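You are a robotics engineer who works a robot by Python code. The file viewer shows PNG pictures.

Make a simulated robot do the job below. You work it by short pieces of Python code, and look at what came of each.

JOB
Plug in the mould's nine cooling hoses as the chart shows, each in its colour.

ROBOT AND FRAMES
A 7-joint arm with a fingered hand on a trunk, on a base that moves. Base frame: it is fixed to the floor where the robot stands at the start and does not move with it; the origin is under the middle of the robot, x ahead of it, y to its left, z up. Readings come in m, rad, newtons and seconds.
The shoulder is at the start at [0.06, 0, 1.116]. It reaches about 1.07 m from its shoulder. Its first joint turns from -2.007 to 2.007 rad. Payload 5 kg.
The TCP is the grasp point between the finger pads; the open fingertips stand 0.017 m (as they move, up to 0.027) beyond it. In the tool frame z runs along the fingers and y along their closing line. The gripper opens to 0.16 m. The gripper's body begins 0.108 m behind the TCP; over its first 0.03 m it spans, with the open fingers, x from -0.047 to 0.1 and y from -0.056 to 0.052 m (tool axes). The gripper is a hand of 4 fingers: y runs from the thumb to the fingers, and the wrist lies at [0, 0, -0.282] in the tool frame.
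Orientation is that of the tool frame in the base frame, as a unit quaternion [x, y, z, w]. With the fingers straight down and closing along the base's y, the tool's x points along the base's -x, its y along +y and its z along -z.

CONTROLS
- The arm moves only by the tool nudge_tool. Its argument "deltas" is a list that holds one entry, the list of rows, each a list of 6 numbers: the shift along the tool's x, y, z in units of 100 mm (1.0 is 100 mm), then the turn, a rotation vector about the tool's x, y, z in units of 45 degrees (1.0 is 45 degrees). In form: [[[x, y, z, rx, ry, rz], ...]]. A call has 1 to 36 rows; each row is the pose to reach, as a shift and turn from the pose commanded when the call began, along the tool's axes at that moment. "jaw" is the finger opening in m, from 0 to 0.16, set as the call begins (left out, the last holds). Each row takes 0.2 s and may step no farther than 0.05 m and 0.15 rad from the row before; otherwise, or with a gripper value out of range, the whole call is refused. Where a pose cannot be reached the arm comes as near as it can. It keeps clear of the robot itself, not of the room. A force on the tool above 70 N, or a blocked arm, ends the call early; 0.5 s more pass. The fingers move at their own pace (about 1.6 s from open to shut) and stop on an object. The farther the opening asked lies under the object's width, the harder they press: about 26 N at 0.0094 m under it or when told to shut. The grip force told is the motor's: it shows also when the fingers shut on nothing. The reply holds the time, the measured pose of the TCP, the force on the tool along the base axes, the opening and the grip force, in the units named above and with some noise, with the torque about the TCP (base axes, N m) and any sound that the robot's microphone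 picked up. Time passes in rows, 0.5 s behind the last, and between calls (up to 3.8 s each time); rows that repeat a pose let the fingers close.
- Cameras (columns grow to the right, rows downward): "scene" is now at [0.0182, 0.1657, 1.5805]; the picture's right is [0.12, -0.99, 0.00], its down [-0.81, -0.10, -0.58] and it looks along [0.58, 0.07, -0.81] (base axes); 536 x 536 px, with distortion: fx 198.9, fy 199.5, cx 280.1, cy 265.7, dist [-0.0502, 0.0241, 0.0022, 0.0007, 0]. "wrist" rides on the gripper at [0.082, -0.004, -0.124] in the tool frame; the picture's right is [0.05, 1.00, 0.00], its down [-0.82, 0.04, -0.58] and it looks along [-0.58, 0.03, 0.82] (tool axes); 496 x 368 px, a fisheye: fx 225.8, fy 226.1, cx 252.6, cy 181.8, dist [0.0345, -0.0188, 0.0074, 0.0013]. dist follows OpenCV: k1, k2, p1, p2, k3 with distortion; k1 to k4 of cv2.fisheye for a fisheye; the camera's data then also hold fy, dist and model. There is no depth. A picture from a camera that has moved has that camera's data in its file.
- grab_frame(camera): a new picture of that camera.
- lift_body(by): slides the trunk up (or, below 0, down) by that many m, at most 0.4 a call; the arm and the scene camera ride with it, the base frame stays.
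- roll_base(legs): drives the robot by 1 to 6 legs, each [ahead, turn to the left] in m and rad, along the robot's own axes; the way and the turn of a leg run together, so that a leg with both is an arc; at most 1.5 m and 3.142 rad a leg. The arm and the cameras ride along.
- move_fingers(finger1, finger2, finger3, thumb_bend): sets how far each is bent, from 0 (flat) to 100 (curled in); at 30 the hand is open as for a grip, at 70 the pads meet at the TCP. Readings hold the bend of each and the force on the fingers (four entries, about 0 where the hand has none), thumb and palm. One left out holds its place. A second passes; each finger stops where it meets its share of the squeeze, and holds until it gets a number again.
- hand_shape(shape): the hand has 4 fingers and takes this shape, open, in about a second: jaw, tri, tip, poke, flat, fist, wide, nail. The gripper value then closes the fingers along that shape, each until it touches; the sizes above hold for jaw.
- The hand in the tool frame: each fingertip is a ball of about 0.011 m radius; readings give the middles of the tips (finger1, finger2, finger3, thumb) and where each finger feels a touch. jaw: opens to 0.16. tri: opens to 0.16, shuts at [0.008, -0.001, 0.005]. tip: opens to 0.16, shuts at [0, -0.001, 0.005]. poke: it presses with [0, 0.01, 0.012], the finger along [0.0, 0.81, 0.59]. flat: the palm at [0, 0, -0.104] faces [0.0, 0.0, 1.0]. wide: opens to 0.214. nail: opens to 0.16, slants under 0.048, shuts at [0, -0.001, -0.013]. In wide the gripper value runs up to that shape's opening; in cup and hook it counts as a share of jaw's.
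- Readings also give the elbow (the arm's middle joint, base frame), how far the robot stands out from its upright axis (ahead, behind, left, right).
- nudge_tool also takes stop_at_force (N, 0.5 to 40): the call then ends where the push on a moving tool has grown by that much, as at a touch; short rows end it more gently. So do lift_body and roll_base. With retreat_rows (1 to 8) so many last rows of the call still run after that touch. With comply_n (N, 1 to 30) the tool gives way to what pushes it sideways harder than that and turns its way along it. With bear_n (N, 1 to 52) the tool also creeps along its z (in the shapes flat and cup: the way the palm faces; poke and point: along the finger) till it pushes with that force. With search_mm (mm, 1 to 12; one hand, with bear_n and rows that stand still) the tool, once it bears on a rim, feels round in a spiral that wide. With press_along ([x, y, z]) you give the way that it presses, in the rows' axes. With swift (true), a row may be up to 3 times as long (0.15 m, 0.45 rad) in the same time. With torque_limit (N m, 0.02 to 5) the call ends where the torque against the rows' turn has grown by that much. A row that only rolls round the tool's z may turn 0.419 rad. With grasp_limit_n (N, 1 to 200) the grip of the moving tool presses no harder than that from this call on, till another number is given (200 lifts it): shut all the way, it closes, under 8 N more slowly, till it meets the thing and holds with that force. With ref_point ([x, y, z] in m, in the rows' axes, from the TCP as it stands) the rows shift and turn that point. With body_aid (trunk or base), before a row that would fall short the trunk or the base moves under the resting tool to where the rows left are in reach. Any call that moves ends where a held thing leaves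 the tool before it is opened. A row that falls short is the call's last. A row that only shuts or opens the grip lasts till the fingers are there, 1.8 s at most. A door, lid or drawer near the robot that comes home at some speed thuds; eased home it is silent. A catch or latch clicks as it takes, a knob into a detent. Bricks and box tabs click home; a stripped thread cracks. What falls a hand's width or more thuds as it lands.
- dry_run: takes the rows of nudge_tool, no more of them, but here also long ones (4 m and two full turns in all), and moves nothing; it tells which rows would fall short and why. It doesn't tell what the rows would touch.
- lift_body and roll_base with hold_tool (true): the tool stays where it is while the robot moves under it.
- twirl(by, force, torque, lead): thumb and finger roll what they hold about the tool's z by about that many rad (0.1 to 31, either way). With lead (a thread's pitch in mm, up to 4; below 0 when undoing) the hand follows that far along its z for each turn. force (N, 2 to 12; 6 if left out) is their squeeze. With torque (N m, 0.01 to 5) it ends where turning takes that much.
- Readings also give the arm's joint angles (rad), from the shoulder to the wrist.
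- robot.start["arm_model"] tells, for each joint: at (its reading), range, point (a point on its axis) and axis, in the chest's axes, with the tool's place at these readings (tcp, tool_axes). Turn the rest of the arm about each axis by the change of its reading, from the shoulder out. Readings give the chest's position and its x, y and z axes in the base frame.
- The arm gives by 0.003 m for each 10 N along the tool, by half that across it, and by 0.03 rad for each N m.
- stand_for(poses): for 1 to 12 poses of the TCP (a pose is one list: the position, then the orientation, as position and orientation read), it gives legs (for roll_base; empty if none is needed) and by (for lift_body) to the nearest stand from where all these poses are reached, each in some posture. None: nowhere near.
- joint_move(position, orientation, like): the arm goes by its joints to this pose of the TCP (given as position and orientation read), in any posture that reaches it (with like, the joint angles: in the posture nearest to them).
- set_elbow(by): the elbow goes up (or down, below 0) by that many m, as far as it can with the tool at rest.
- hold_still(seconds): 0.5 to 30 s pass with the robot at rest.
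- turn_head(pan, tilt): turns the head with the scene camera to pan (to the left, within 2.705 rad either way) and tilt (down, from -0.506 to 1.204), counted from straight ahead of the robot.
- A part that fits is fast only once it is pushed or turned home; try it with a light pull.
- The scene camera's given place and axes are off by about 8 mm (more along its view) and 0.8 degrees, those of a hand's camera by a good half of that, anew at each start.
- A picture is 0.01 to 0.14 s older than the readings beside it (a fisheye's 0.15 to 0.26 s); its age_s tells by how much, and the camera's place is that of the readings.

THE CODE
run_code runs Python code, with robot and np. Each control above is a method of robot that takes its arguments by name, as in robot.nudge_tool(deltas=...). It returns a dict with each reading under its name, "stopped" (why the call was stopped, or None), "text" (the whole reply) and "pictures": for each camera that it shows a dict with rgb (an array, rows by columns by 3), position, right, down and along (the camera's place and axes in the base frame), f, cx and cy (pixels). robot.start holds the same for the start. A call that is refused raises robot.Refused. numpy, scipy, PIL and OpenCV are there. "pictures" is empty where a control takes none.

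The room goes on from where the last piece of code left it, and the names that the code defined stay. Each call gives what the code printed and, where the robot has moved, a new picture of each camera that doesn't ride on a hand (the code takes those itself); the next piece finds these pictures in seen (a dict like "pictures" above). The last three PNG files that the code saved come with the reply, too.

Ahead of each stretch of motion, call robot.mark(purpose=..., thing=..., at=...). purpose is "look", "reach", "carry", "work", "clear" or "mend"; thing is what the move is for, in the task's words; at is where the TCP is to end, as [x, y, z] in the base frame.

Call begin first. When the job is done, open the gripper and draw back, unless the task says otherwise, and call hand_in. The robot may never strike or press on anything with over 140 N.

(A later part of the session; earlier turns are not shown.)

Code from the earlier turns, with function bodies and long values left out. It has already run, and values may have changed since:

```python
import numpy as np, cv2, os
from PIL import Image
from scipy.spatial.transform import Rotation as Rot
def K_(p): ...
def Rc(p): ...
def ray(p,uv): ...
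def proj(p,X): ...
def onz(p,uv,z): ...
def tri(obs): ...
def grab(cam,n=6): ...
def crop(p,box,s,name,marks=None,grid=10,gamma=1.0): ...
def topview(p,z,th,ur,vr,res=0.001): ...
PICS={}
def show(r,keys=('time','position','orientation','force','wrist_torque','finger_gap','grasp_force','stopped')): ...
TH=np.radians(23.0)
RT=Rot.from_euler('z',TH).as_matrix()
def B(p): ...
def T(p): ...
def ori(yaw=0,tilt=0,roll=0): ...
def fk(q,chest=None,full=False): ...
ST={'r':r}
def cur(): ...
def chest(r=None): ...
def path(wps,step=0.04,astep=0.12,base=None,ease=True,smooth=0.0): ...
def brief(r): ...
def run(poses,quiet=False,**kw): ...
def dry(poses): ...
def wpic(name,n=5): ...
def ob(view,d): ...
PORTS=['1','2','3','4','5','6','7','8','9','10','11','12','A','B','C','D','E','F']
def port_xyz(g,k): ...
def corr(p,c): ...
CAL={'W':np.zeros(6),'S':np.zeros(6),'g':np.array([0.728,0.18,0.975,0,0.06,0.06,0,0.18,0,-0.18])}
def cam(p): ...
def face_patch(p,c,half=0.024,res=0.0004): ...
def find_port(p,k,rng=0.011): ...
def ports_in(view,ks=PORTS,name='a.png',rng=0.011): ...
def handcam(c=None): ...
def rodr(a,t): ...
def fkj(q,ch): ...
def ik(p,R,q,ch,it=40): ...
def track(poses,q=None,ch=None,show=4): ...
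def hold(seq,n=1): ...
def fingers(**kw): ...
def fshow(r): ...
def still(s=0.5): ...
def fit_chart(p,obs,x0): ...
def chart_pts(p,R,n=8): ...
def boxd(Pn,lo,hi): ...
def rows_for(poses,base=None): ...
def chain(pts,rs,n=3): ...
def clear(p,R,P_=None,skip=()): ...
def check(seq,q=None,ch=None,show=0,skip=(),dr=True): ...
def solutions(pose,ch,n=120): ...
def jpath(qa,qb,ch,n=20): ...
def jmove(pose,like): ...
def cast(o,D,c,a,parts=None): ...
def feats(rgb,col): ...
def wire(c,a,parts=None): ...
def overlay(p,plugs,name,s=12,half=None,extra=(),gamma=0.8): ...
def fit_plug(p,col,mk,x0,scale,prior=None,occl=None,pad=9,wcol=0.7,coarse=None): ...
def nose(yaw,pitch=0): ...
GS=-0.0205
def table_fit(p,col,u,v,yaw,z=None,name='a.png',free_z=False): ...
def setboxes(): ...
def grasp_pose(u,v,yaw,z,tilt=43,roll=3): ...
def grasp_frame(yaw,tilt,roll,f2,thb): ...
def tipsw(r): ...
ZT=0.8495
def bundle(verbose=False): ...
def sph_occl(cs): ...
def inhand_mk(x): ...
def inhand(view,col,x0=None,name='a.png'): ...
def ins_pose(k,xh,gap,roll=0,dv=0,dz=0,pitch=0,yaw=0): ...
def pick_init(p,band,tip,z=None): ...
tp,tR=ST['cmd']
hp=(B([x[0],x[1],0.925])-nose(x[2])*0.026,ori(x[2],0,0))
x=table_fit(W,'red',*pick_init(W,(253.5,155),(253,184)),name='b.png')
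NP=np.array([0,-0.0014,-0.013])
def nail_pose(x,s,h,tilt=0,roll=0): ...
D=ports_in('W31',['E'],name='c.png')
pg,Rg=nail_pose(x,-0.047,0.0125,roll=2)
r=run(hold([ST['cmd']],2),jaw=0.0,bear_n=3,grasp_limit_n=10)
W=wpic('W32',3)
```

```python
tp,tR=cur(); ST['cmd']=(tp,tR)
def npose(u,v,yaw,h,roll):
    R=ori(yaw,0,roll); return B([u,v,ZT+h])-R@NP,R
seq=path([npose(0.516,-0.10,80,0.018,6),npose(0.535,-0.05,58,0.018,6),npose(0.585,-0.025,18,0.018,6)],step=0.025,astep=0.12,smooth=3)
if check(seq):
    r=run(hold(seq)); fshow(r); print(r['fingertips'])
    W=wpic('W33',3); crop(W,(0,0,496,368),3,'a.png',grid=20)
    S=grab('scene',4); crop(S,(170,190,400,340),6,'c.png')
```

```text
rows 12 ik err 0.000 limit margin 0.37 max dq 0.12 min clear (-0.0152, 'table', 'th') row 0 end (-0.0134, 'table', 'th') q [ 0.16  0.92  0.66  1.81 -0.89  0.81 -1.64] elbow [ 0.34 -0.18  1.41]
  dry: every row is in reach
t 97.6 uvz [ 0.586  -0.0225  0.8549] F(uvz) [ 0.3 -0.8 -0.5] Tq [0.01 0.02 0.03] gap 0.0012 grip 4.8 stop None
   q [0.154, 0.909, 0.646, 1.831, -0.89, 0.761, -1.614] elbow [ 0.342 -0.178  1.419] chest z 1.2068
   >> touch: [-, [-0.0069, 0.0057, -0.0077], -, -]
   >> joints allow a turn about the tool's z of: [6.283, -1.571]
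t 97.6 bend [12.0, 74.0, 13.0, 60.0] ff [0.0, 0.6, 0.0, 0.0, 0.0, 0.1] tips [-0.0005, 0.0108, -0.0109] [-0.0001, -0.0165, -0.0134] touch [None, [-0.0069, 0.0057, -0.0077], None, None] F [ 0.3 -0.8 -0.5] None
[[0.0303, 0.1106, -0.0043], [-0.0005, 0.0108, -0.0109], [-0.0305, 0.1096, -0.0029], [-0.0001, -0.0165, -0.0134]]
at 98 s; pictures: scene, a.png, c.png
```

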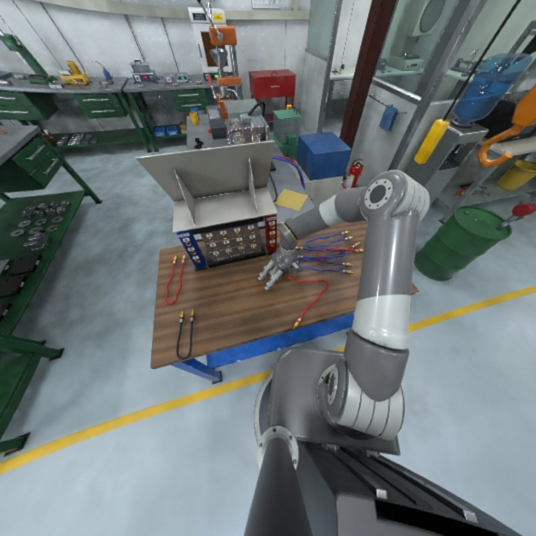

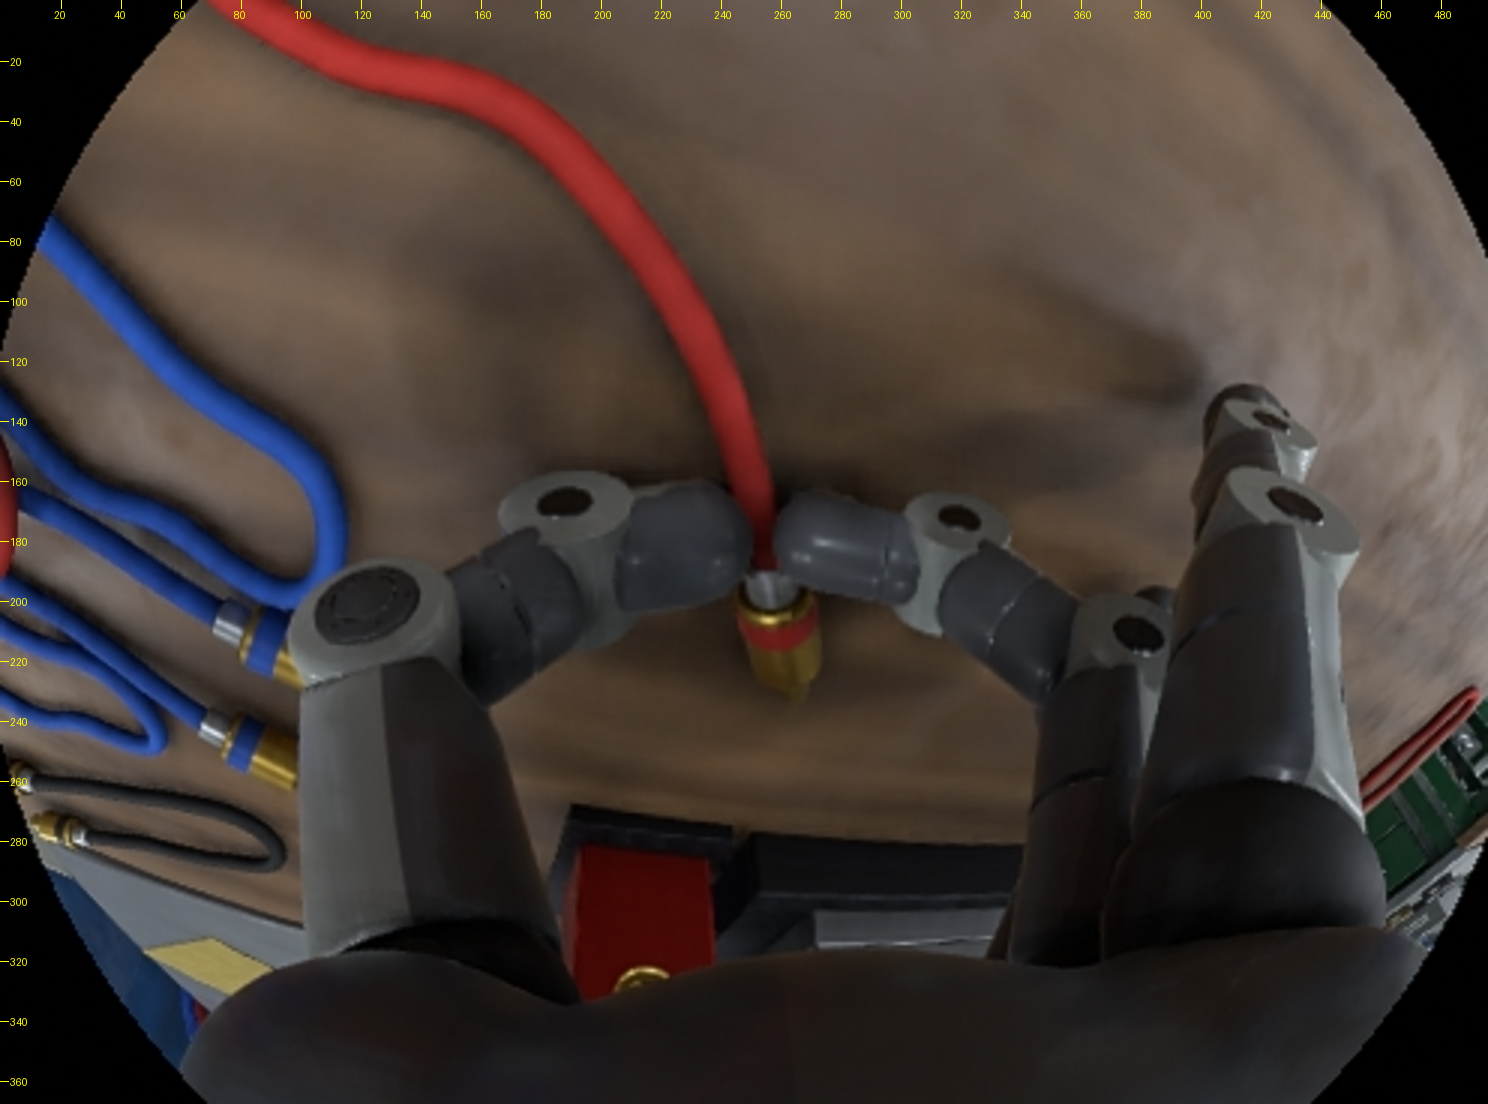

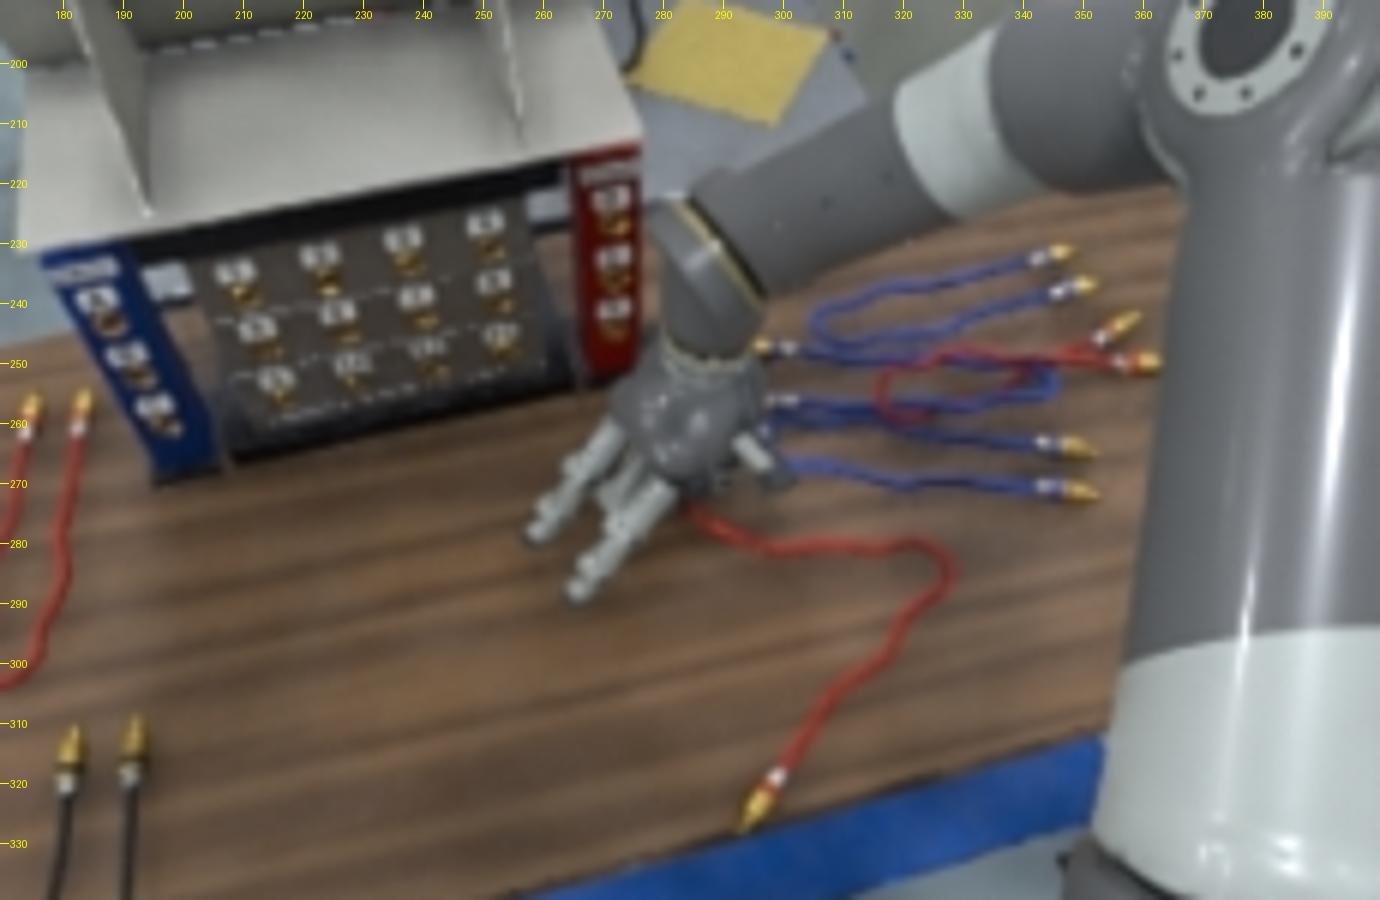

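```python
def npose(u,v,yaw,z,roll=0,tilt=0):
    R=ori(yaw,tilt,roll); return B([u,v,z])-R@NP,R
robot.mark(purpose='carry',thing='red hose',at=list(npose(0.69,-0.012,0,0.92)[0]))
seq=path([npose(0.60,-0.018,10,0.895,5,3),npose(0.645,-0.014,-3,0.922,3,6)],step=0.02,astep=0.1,smooth=2)
if check(seq):
    r=run(hold(seq,2)); fshow(r); print(r['fingertips'])
    W=wpic('W34',4); crop(W,(0,0,496,368),3,'a.png',grid=20,marks=proj(cam(W),np.array([port_xyz(CAL['g'],k) for k in PORTS])))
    S=grab('scene',4); crop(S,(170,190,400,340),6,'c.png')
```

```text
rows 6 ik err 0.000 limit margin 0.74 max dq 0.09 min clear (-0.0072, 'table', 'th') row 0 end (0.0424, 'table', 'th') q [ 0.05  0.81  0.59  1.75 -0.82  0.76 -1.25] elbow [ 0.34 -0.13  1.45]
  dry: every row is in reach
t 99.4 uvz [ 0.6477 -0.0123  0.9106] F(uvz) [ 0.7 -0.4 -0.3] Tq [0.   0.01 0.04] gap 0.0002 grip 9.9 stop None
   q [0.044, 0.799, 0.581, 1.772, -0.826, 0.719, -1.23] elbow [ 0.335 -0.132  1.453] chest z 1.2068
   >> touch: [-, [-0.0084, 0.005, -0.0091], -, -]
   >> joints allow a turn about the tool's z of: [5.76, -1.92]
t 99.4 bend [15.0, 74.0, 17.0, 60.0] ff [0.0, 0.9, 0.0, 0.0, 0.0, 0.1] tips [0.0005, 0.0104, -0.0111] [-0.0001, -0.0165, -0.0134] touch [None, [-0.0084, 0.005, -0.0091], None, None] F [ 0.7 -0.4 -0.3] None
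[[0.0298, 0.1069, -0.0011], [0.0005, 0.0104, -0.0111], [-0.0299, 0.1049, 0.0], [-0.0001, -0.0165, -0.0134]]
at 103 s; pictures: scene, a.png, c.png
```

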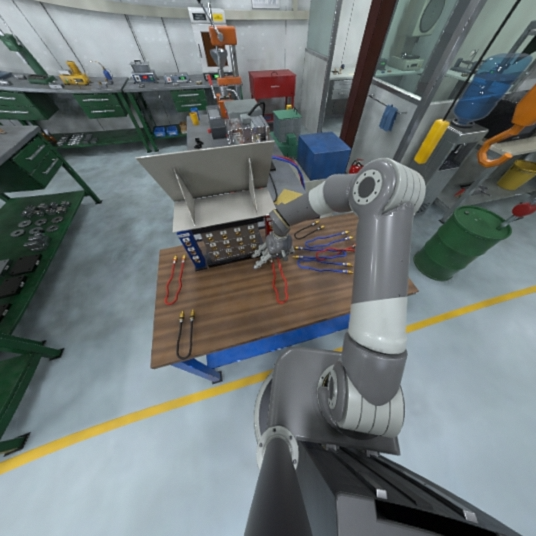

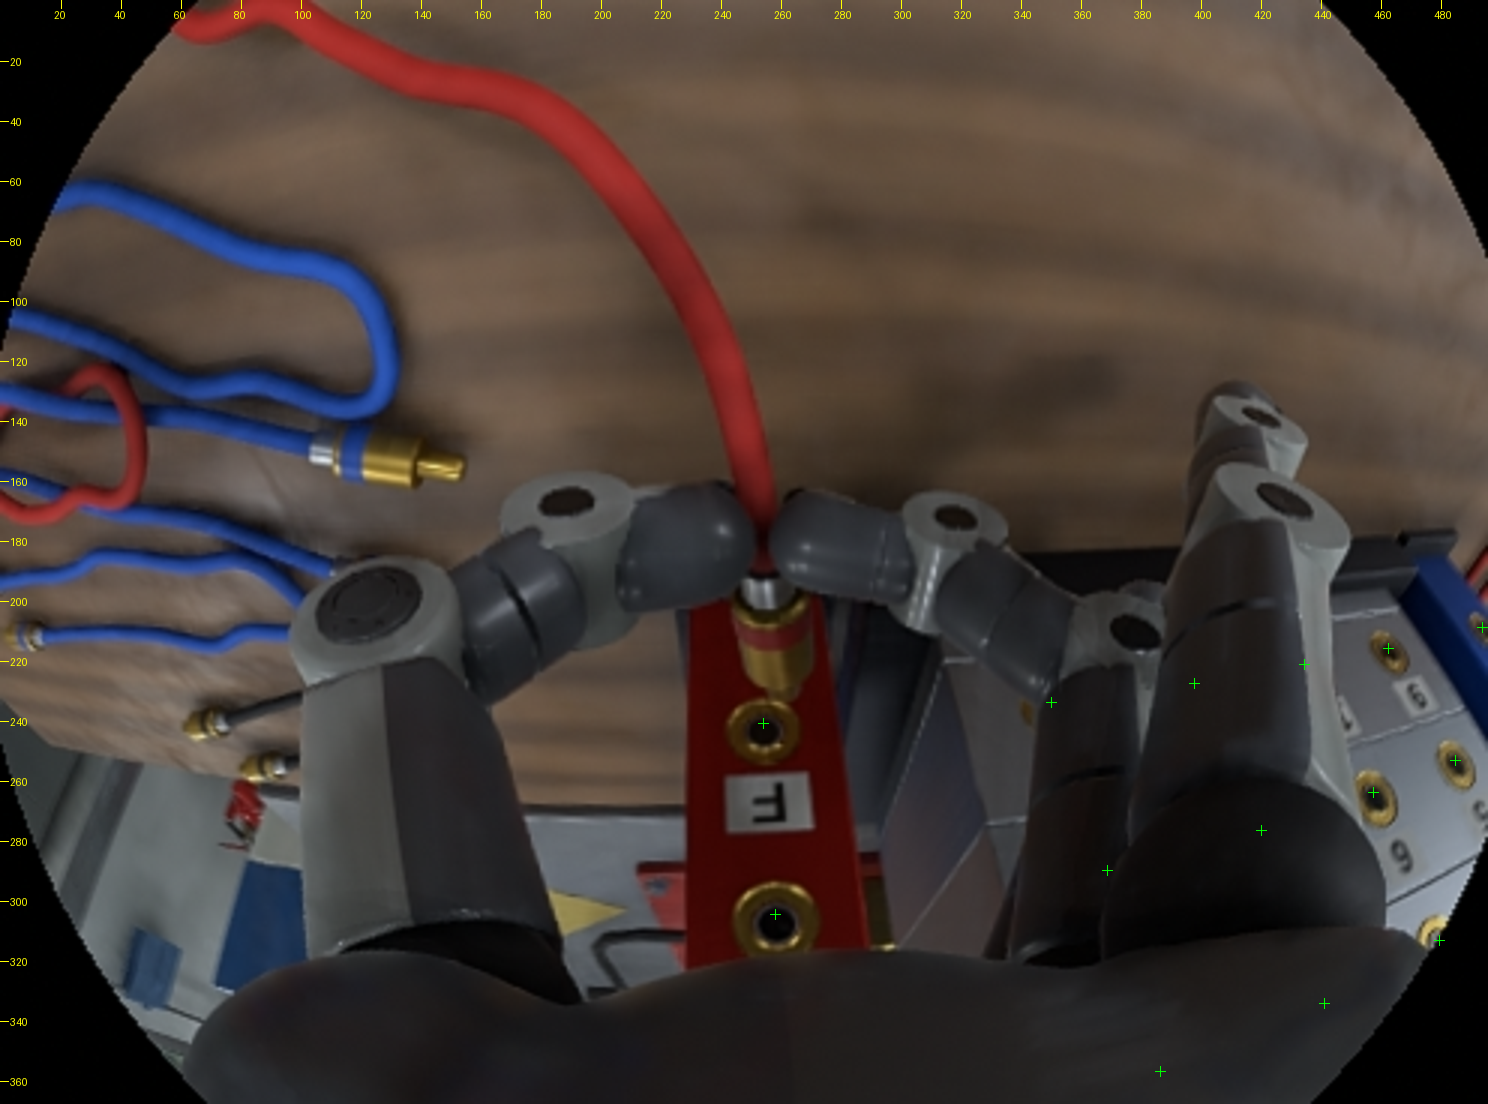

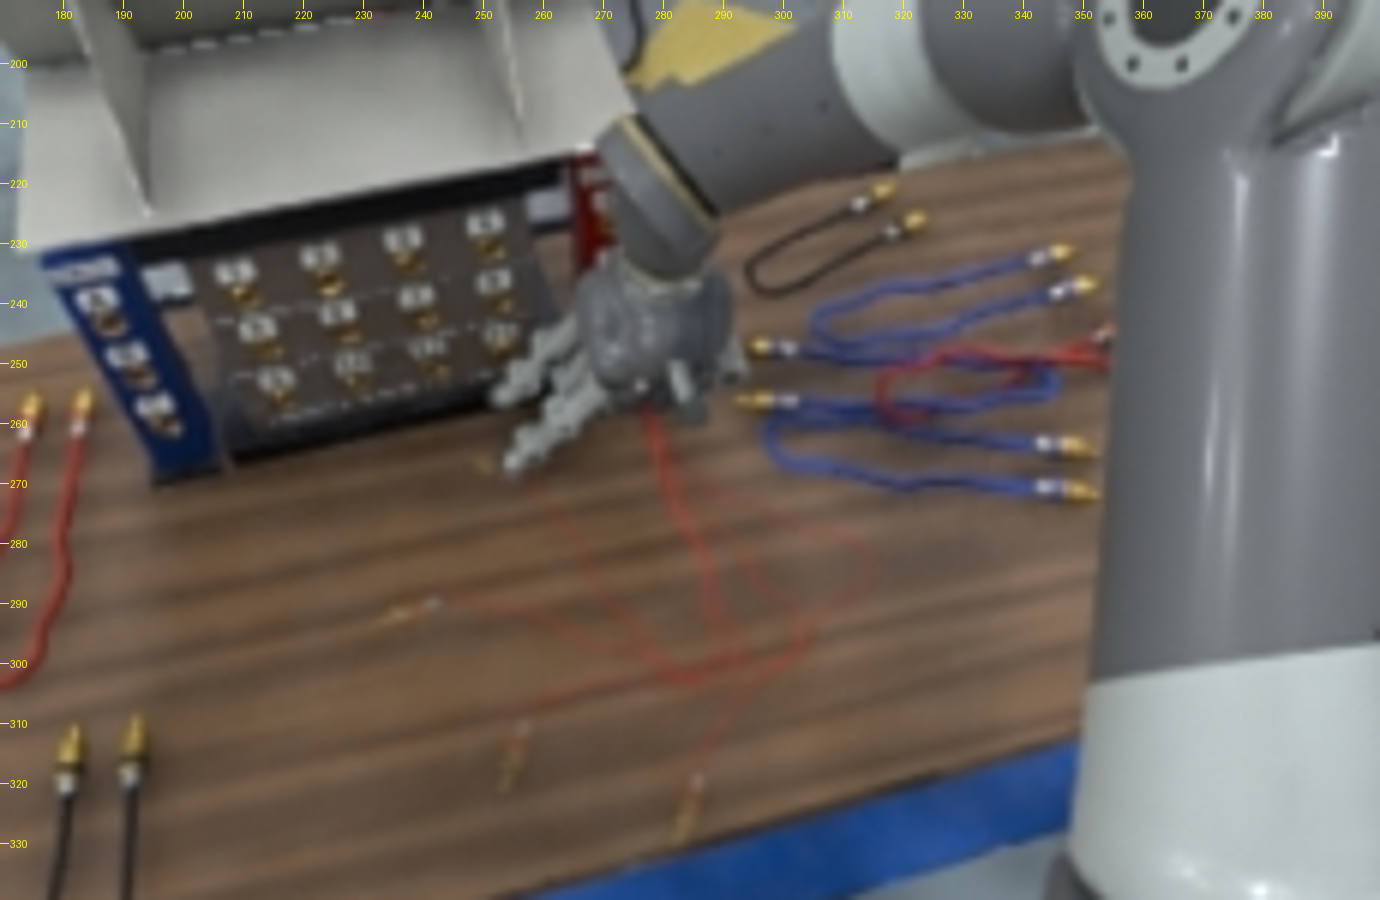

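```python
W=wpic('W35',4); Wc=cam(W); crop(W,(0,0,496,368),3,'a.png',grid=20,marks=proj(Wc,np.array([port_xyz(CAL['g'],k) for k in PORTS])))
S=grab('scene',4); crop(S,(170,190,400,340),6,'c.png')
def cage_mk(x):
    """x: y, z of the axis at the cage, shift along, pitch toward the fingertips (deg), yaw (deg)"""
    al,ya=np.radians(x[3]),np.radians(x[4]); a=np.array([-np.cos(al),0,np.sin(al)])*np.cos(ya)+np.array([0,1,0])*np.sin(ya)
    return np.array([0,x[0],x[1]])+a*x[2],a
def cagefit(view,col,x0,name='b.png',zs=0.0015):
    p=PICS[view]; H=handcam(); H['rgb']=p['rgb']; t=np.array(p['tips'])
    oc=sph_occl([(t[1],0.0098),(t[3],0.0128)])
    x,f=fit_plug(H,col,cage_mk,x0,[.001,.001,.002,4,4],occl=oc,pad=4,wcol=0.0 if col=='x' else 0.7,prior=lambda x:((x[1]-x0[1])/zs)**2*2)
    overlay(H,[cage_mk(x)],name,half=34); print('cage: y %.4f z %.4f along %.4f pitch %.1f yaw %.1f'%tuple(x),'cost %.0f'%f); return x
xc=cagefit('W35','red',[0,-0.008,0.047,12,5])
```

```text
cage: y -0.0006 z -0.0067 along 0.0486 pitch 3.4 yaw -0.7 cost 491
at 104 s; pictures: a.png, c.png, b.png
```

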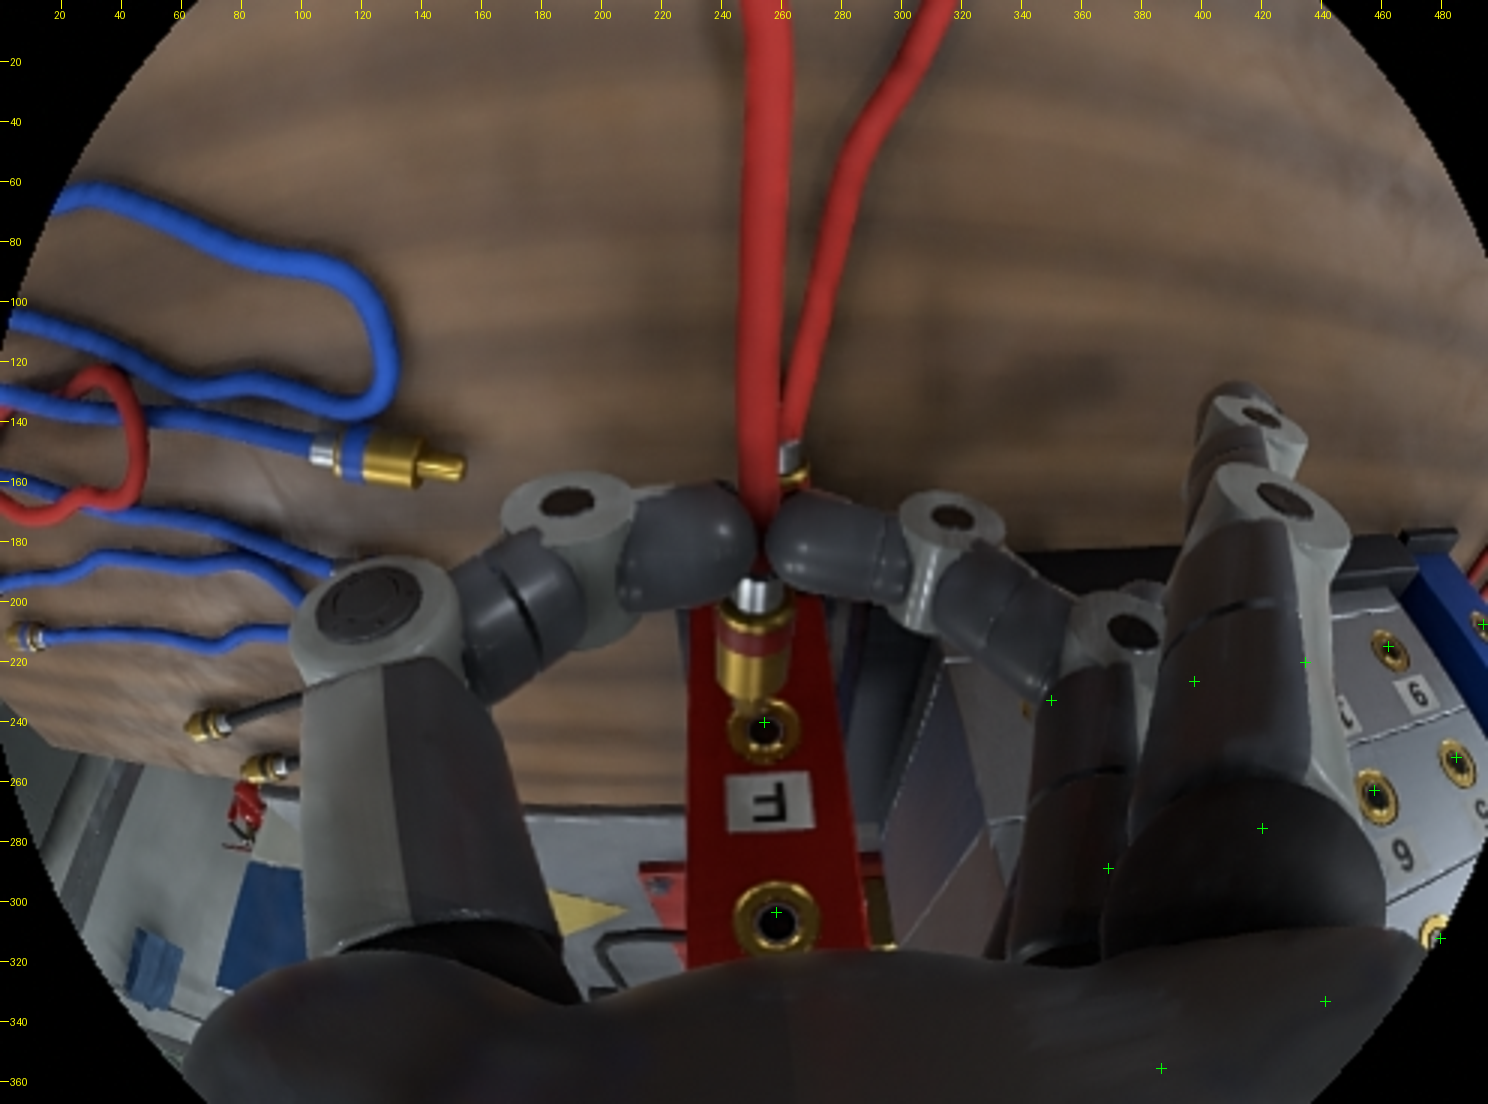

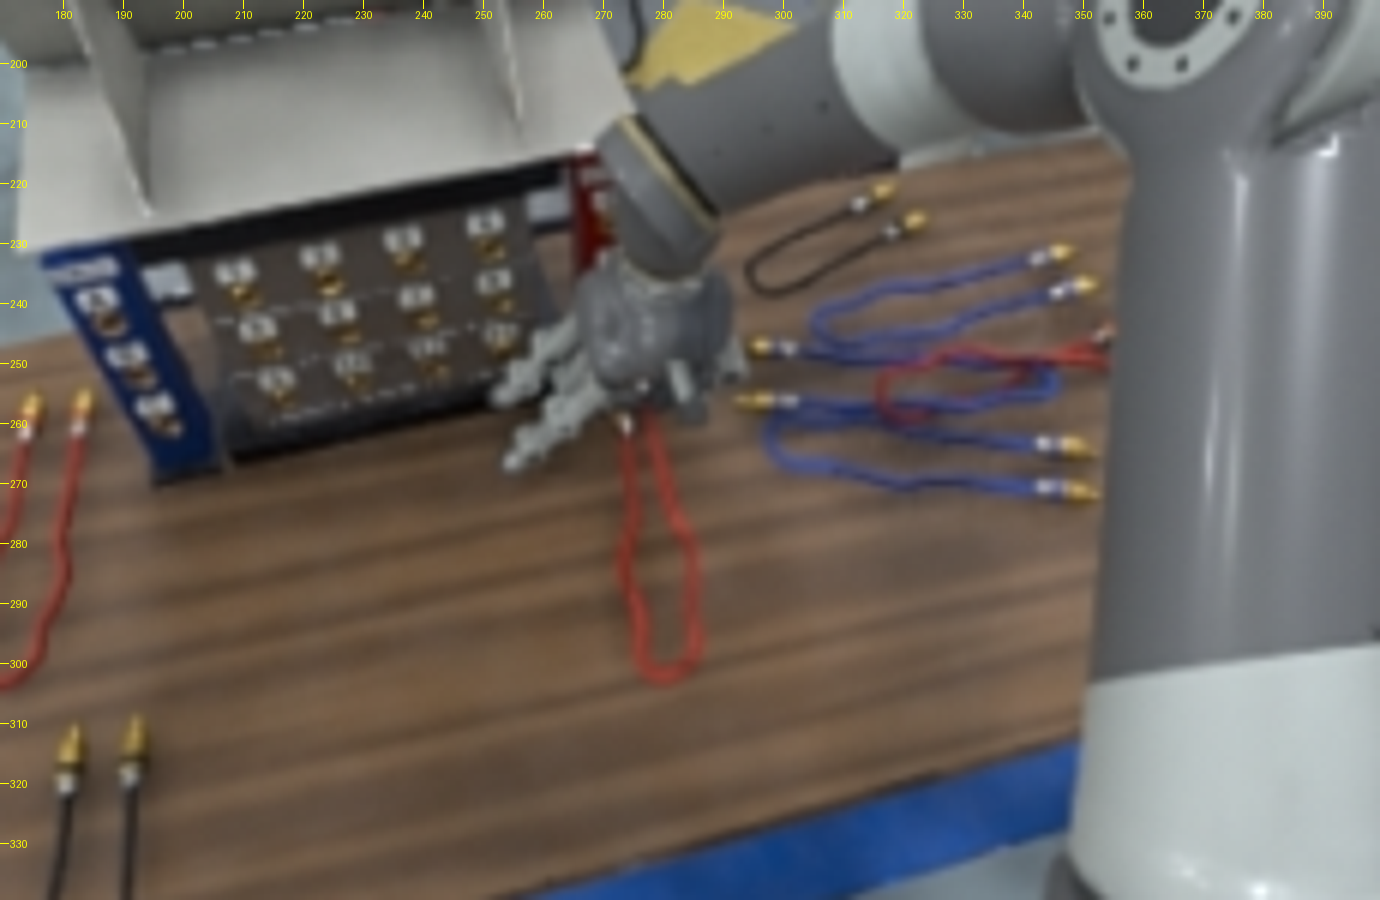

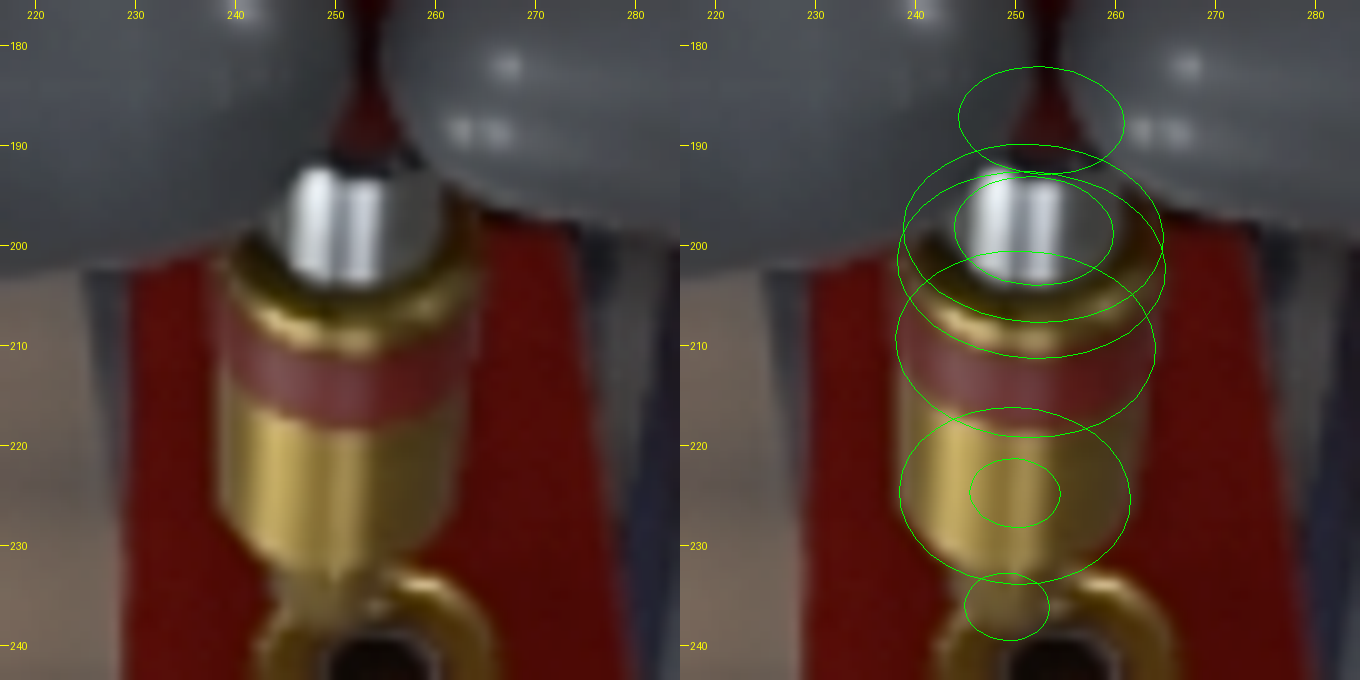

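```python
D=ports_in('W35',['E','9','6','5'],name='a.png',rng=0.006); print(D)
ob('W35',{k:D[k][0] for k in D}); ob('W35',{'F':(254.3,243.2)}); ob('W31',{'E':(67.3,287.2)})
bundle(); setboxes()
Wc=cam(PICS['W35']); print(proj(Wc,port_xyz(CAL['g'],'F')),proj(Wc,port_xyz(CAL['g'],'E')))
xc=cagefit('W35','red',xc)
def ins_pose(k,ca,gap,roll=0,dv=0,dz=0,pitch=0,yaw=0):
    c,a=ca
    ey=np.array([0,1.,0])-a*a[1]; ey/=np.linalg.norm(ey); Ft=np.stack([a,ey,np.cross(a,ey)],1)
    Fw=RT@Rot.from_euler('ZYX',[yaw+np.degrees(CAL['g'][3]),-pitch,roll],degrees=True).as_matrix()
    R=Fw@Ft.T; n=nose(np.degrees(CAL['g'][3]))
    tip=port_xyz(CAL['g'],k)-n*(gap-0.0145)+B([0,dv,dz])
    return tip-R@(c+a*0.0145),R
def plug_world(ca):
    tp,tR=cur(); c=tp+tR@ca[0]; a=T(tR@ca[1]); return T(c),T(c)+a*0.0145,np.degrees(np.arctan2(a[1],a[0])),np.degrees(np.arcsin(a[2]))
print(plug_world(cage_mk(xc)),T(port_xyz(CAL['g'],'F')))
for gp in (0.02,0): print(clear(*ins_pose('F',cage_mk(xc),gp,roll=3,pitch=2)))
```

```text
{'E': (array([258.6022, 306.4487], dtype=float32), np.float32(0.63403267)), '9': (array([463.0177, 216.5604], dtype=float32), np.float32(0.7936613)), '6': (array([458.3817, 264.9353], dtype=float32), np.float32(0.8838771)), '5': (array([485.403 , 253.9102], dtype=float32), np.float32(0.8828824))}
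W [-0.0011  0.0024  0.0007 -0.0031 -0.0023  0.0103] sd [0.0008 0.0008 0.0009 0.002  0.0016 0.0019]
S [-0.0036  0.0011  0.0016 -0.0017  0.0129 -0.0034]
g [ 0.7331  0.1742  0.9745 -0.0039  0.0603  0.0602 -0.0001  0.185  -0.0005 -0.1859] sd [0.0009 0.0009 0.0009 0.0033 0.0002 0.0002 0.0006 0.0007 0.0005 0.0005]
S0 rms 0.17 [-0.     -0.     -0.     -0.0002 -0.0001  0.0005] {}
S1 rms 0.24 [-0.      0.      0.0001  0.0001  0.0006 -0.0006] {'b3b': array([1.1, 0.1])}
W0 rms 0.20 [ 0.     -0.      0.0003 -0.0006 -0.0006  0.0004] {}
W14 rms 0.21 [-0.0002  0.0005 -0.0002  0.0004 -0.0002 -0.0008] {}
W2 rms 0.22 [ 0.0001  0.     -0.0002 -0.0019  0.0005  0.0007] {}
W31 rms 0.10 [-0.0003 -0.0001 -0.0002 -0.0001 -0.0008  0.0004] {}
W35 rms 0.16 [ 0.0002 -0.001   0.0004  0.0018  0.     -0.    ] {}
W4 rms 0.27 [-0.0021 -0.0004 -0.0001  0.0041  0.0021  0.0031] {'C': array([0.2, 1.1])}
W5 rms 0.22 [-0.0091 -0.0002 -0.0004  0.0041  0.0086  0.0027] {}
W6 rms 0.23 [ 0.0023  0.0026 -0.0026 -0.0004 -0.0016 -0.0066] {}
W7 rms 0.28 [ 0.0009  0.0007 -0.001  -0.0009  0.0022 -0.0001] {}
W8 rms 0.11 [-0.0003  0.0002  0.0004 -0.0004 -0.0014  0.0004] {}
[254.6856 241.2859] [258.8153 304.8251]
cage: y -0.0006 z -0.0051 along 0.0485 pitch 2.8 yaw -0.8 cost 520
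(array([ 0.6952, -0.0162,  0.9194]), array([ 0.7097, -0.0171,  0.9206]), np.float64(-3.6196417148504825), np.float64(4.453952921355572)) [ 0.7318 -0.0117  0.9143]
(0.0279, 'red', 'body')
(0.0079, 'red', 'body')
at 104 s; pictures: a.png, b.png
```

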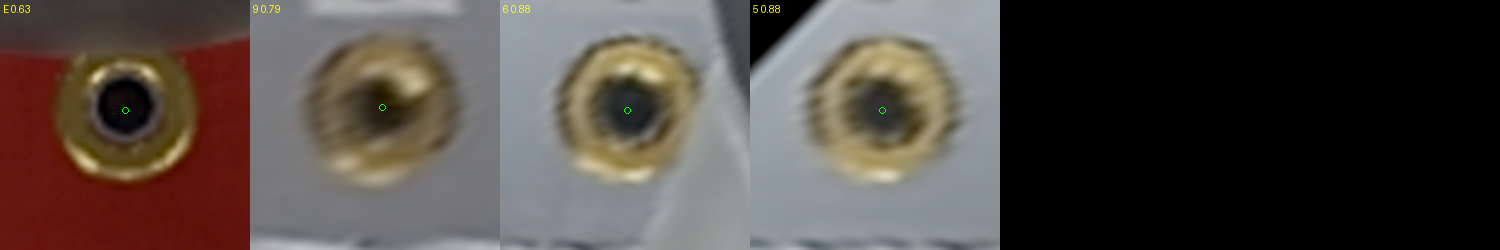

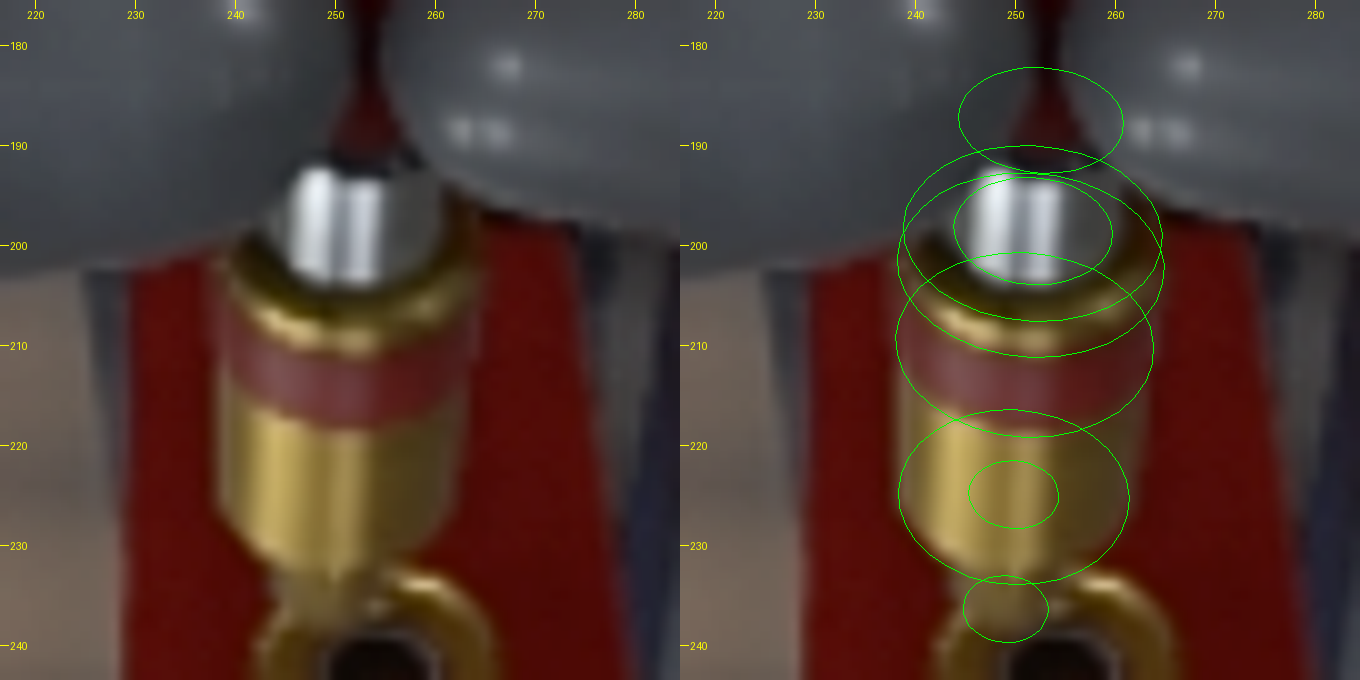

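```python
W=wpic('W36')
S_=grab('scene')
Image.fromarray(W['rgb'].astype(np.uint8)).resize((1240,920),Image.LANCZOS).save('a.png')
Image.fromarray(S_['rgb'].astype(np.uint8)).resize((1072,1072),Image.LANCZOS).save('b.png')
print(cur(), T(cur()[0]))
print(ST['r']['text'])
```

```text
(array([0.601 , 0.2417, 0.9106]), array([[-0.932 , -0.3481,  0.101 ],
       [-0.3395,  0.936 ,  0.093 ],
       [-0.1269,  0.0524, -0.9905]])) [ 0.6477 -0.0123  0.9106]
time: 99.4
position: [0.601, 0.2417, 0.9106]
orientation: [-0.175, 0.982, 0.037, 0.058]
force: [-0.2, -0.4, -0.9]
mean force: [0.77, -0.08, -0.28]
wrist_torque: [0.0, 0.01, 0.04]
finger_gap: 0.0002
grasp_force: 9.9
shape: nail
bend: [15.0, 74.0, 17.0, 60.0]
finger forces: [0.0, 0.9, 0.0, 0.0, 0.0, 0.1]
fingertips: [[0.0298, 0.1069, -0.0011], [0.0005, 0.0104, -0.0111], [-0.0299, 0.1049, 0.0], [-0.0001, -0.0165, -0.0134]]
touch: [-, [-0.0084, 0.005, -0.0091], -, -]
joint angles: [0.044, 0.799, 0.581, 1.772, -0.826, 0.719, -1.23]
elbow: [0.3598, 0.0095, 1.4531]
joints allow a turn about the tool's z of: [5.76, -1.92]
trunk travel left (down, up): [-0.816, 0.174]
robot x, y, heading: [0.0014, 0.0005, -0.001]
stands out: [0.641, 0.302, 0.368, 0.345]
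chest position: [-0.0003, 0.0011, 1.2068]
chest axes: [[1.0, 0.0, -0.0001], [0.0, 1.0, 0.0], [0.0001, 0.0, 1.0]]
head pan, tilt: [0.117, 0.953]
at 104 s; pictures: a.png, b.png
```

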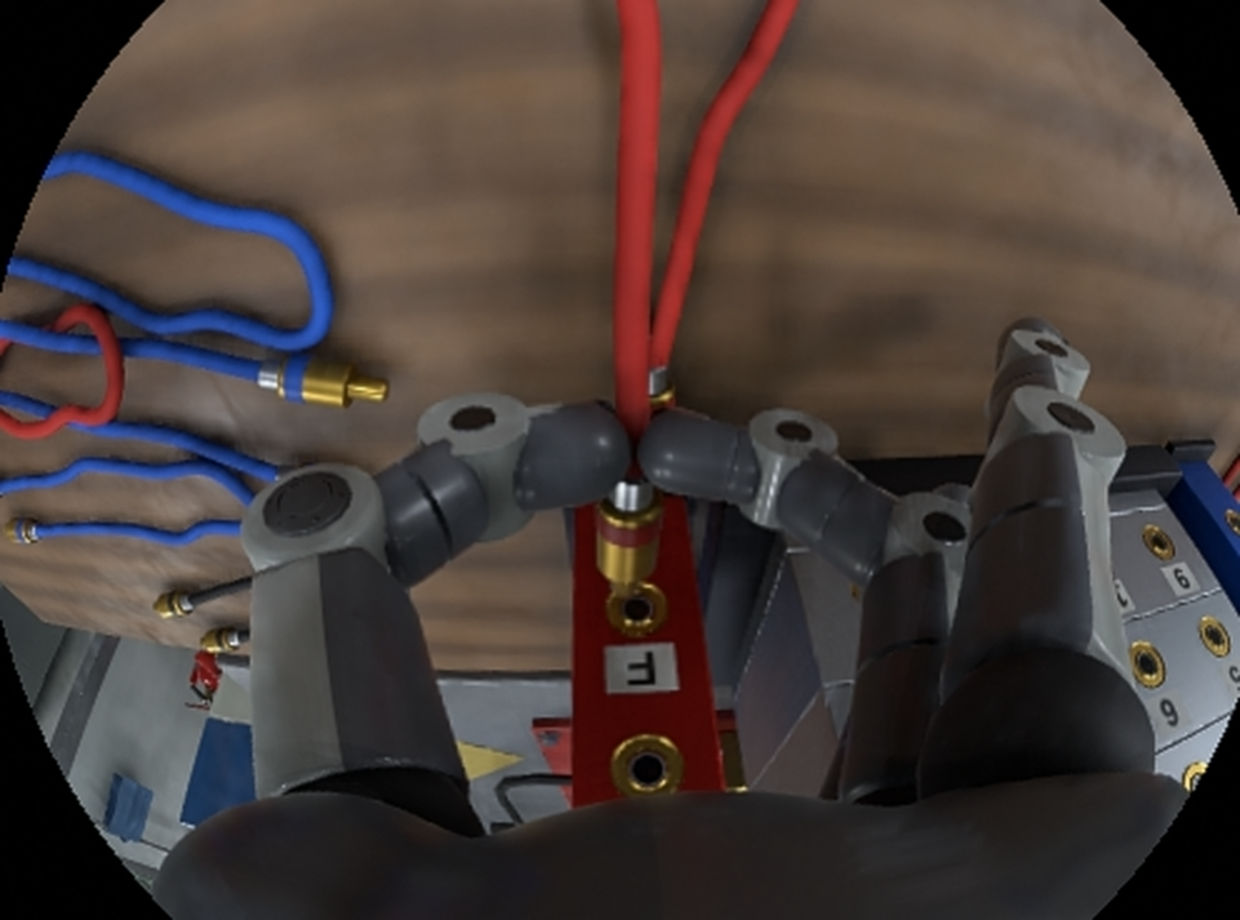

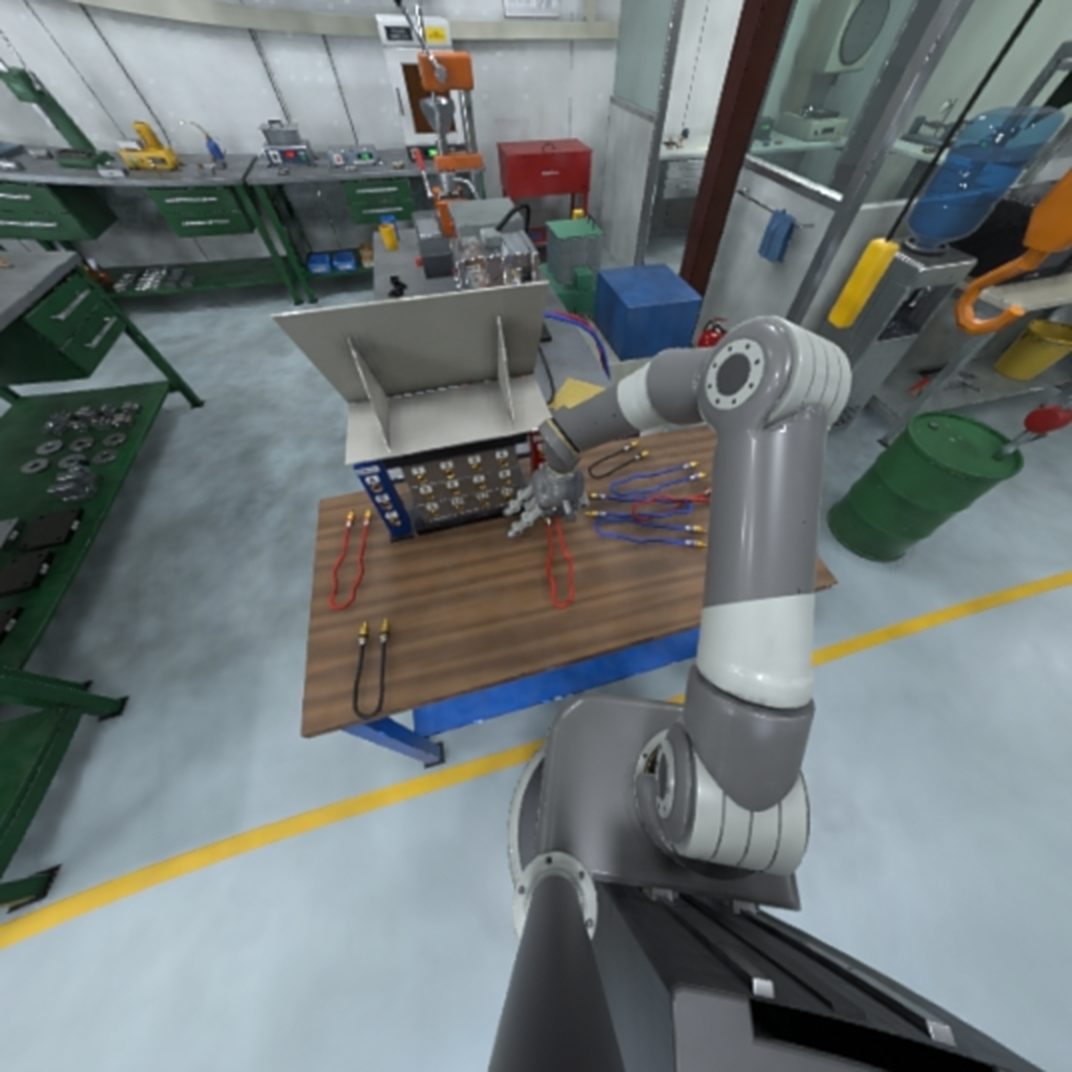

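```python
res=cagefit('W36','red',xc)
print(res)
try:
    print(ports_in('W36',['F','E','9','6']))
except Exception as e: print(e)
print(plug_world(cage_mk(xc)))
for gap in (0.017,0.0):
    pp=ins_pose('F',cage_mk(xc),gap,roll=3,pitch=2)
    print(gap,T(pp[0]),RT.T@pp[1])
import dis
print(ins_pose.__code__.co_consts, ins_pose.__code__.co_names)
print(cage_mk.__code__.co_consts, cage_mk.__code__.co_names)
print(cage_mk(xc), NP)
```

```text
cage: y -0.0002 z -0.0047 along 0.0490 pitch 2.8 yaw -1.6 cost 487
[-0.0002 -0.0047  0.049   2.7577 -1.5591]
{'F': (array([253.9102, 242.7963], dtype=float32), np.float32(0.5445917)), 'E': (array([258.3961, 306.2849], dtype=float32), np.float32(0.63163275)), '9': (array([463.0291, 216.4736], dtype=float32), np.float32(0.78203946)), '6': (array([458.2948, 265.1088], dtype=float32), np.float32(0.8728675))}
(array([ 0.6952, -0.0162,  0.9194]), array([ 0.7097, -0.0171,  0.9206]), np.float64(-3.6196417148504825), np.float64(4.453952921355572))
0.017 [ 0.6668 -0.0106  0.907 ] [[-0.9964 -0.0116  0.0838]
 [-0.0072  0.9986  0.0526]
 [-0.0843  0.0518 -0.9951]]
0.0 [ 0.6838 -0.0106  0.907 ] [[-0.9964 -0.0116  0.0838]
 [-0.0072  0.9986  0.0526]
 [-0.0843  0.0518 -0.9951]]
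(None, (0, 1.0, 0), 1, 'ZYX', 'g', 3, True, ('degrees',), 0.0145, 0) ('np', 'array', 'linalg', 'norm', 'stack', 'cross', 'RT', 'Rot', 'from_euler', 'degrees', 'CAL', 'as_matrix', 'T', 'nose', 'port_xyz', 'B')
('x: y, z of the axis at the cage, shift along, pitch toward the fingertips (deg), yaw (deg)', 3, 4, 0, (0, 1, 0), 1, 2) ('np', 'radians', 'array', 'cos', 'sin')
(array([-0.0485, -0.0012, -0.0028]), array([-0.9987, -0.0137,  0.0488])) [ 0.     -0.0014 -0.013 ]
at 104 s; pictures: b.png, a.png
```

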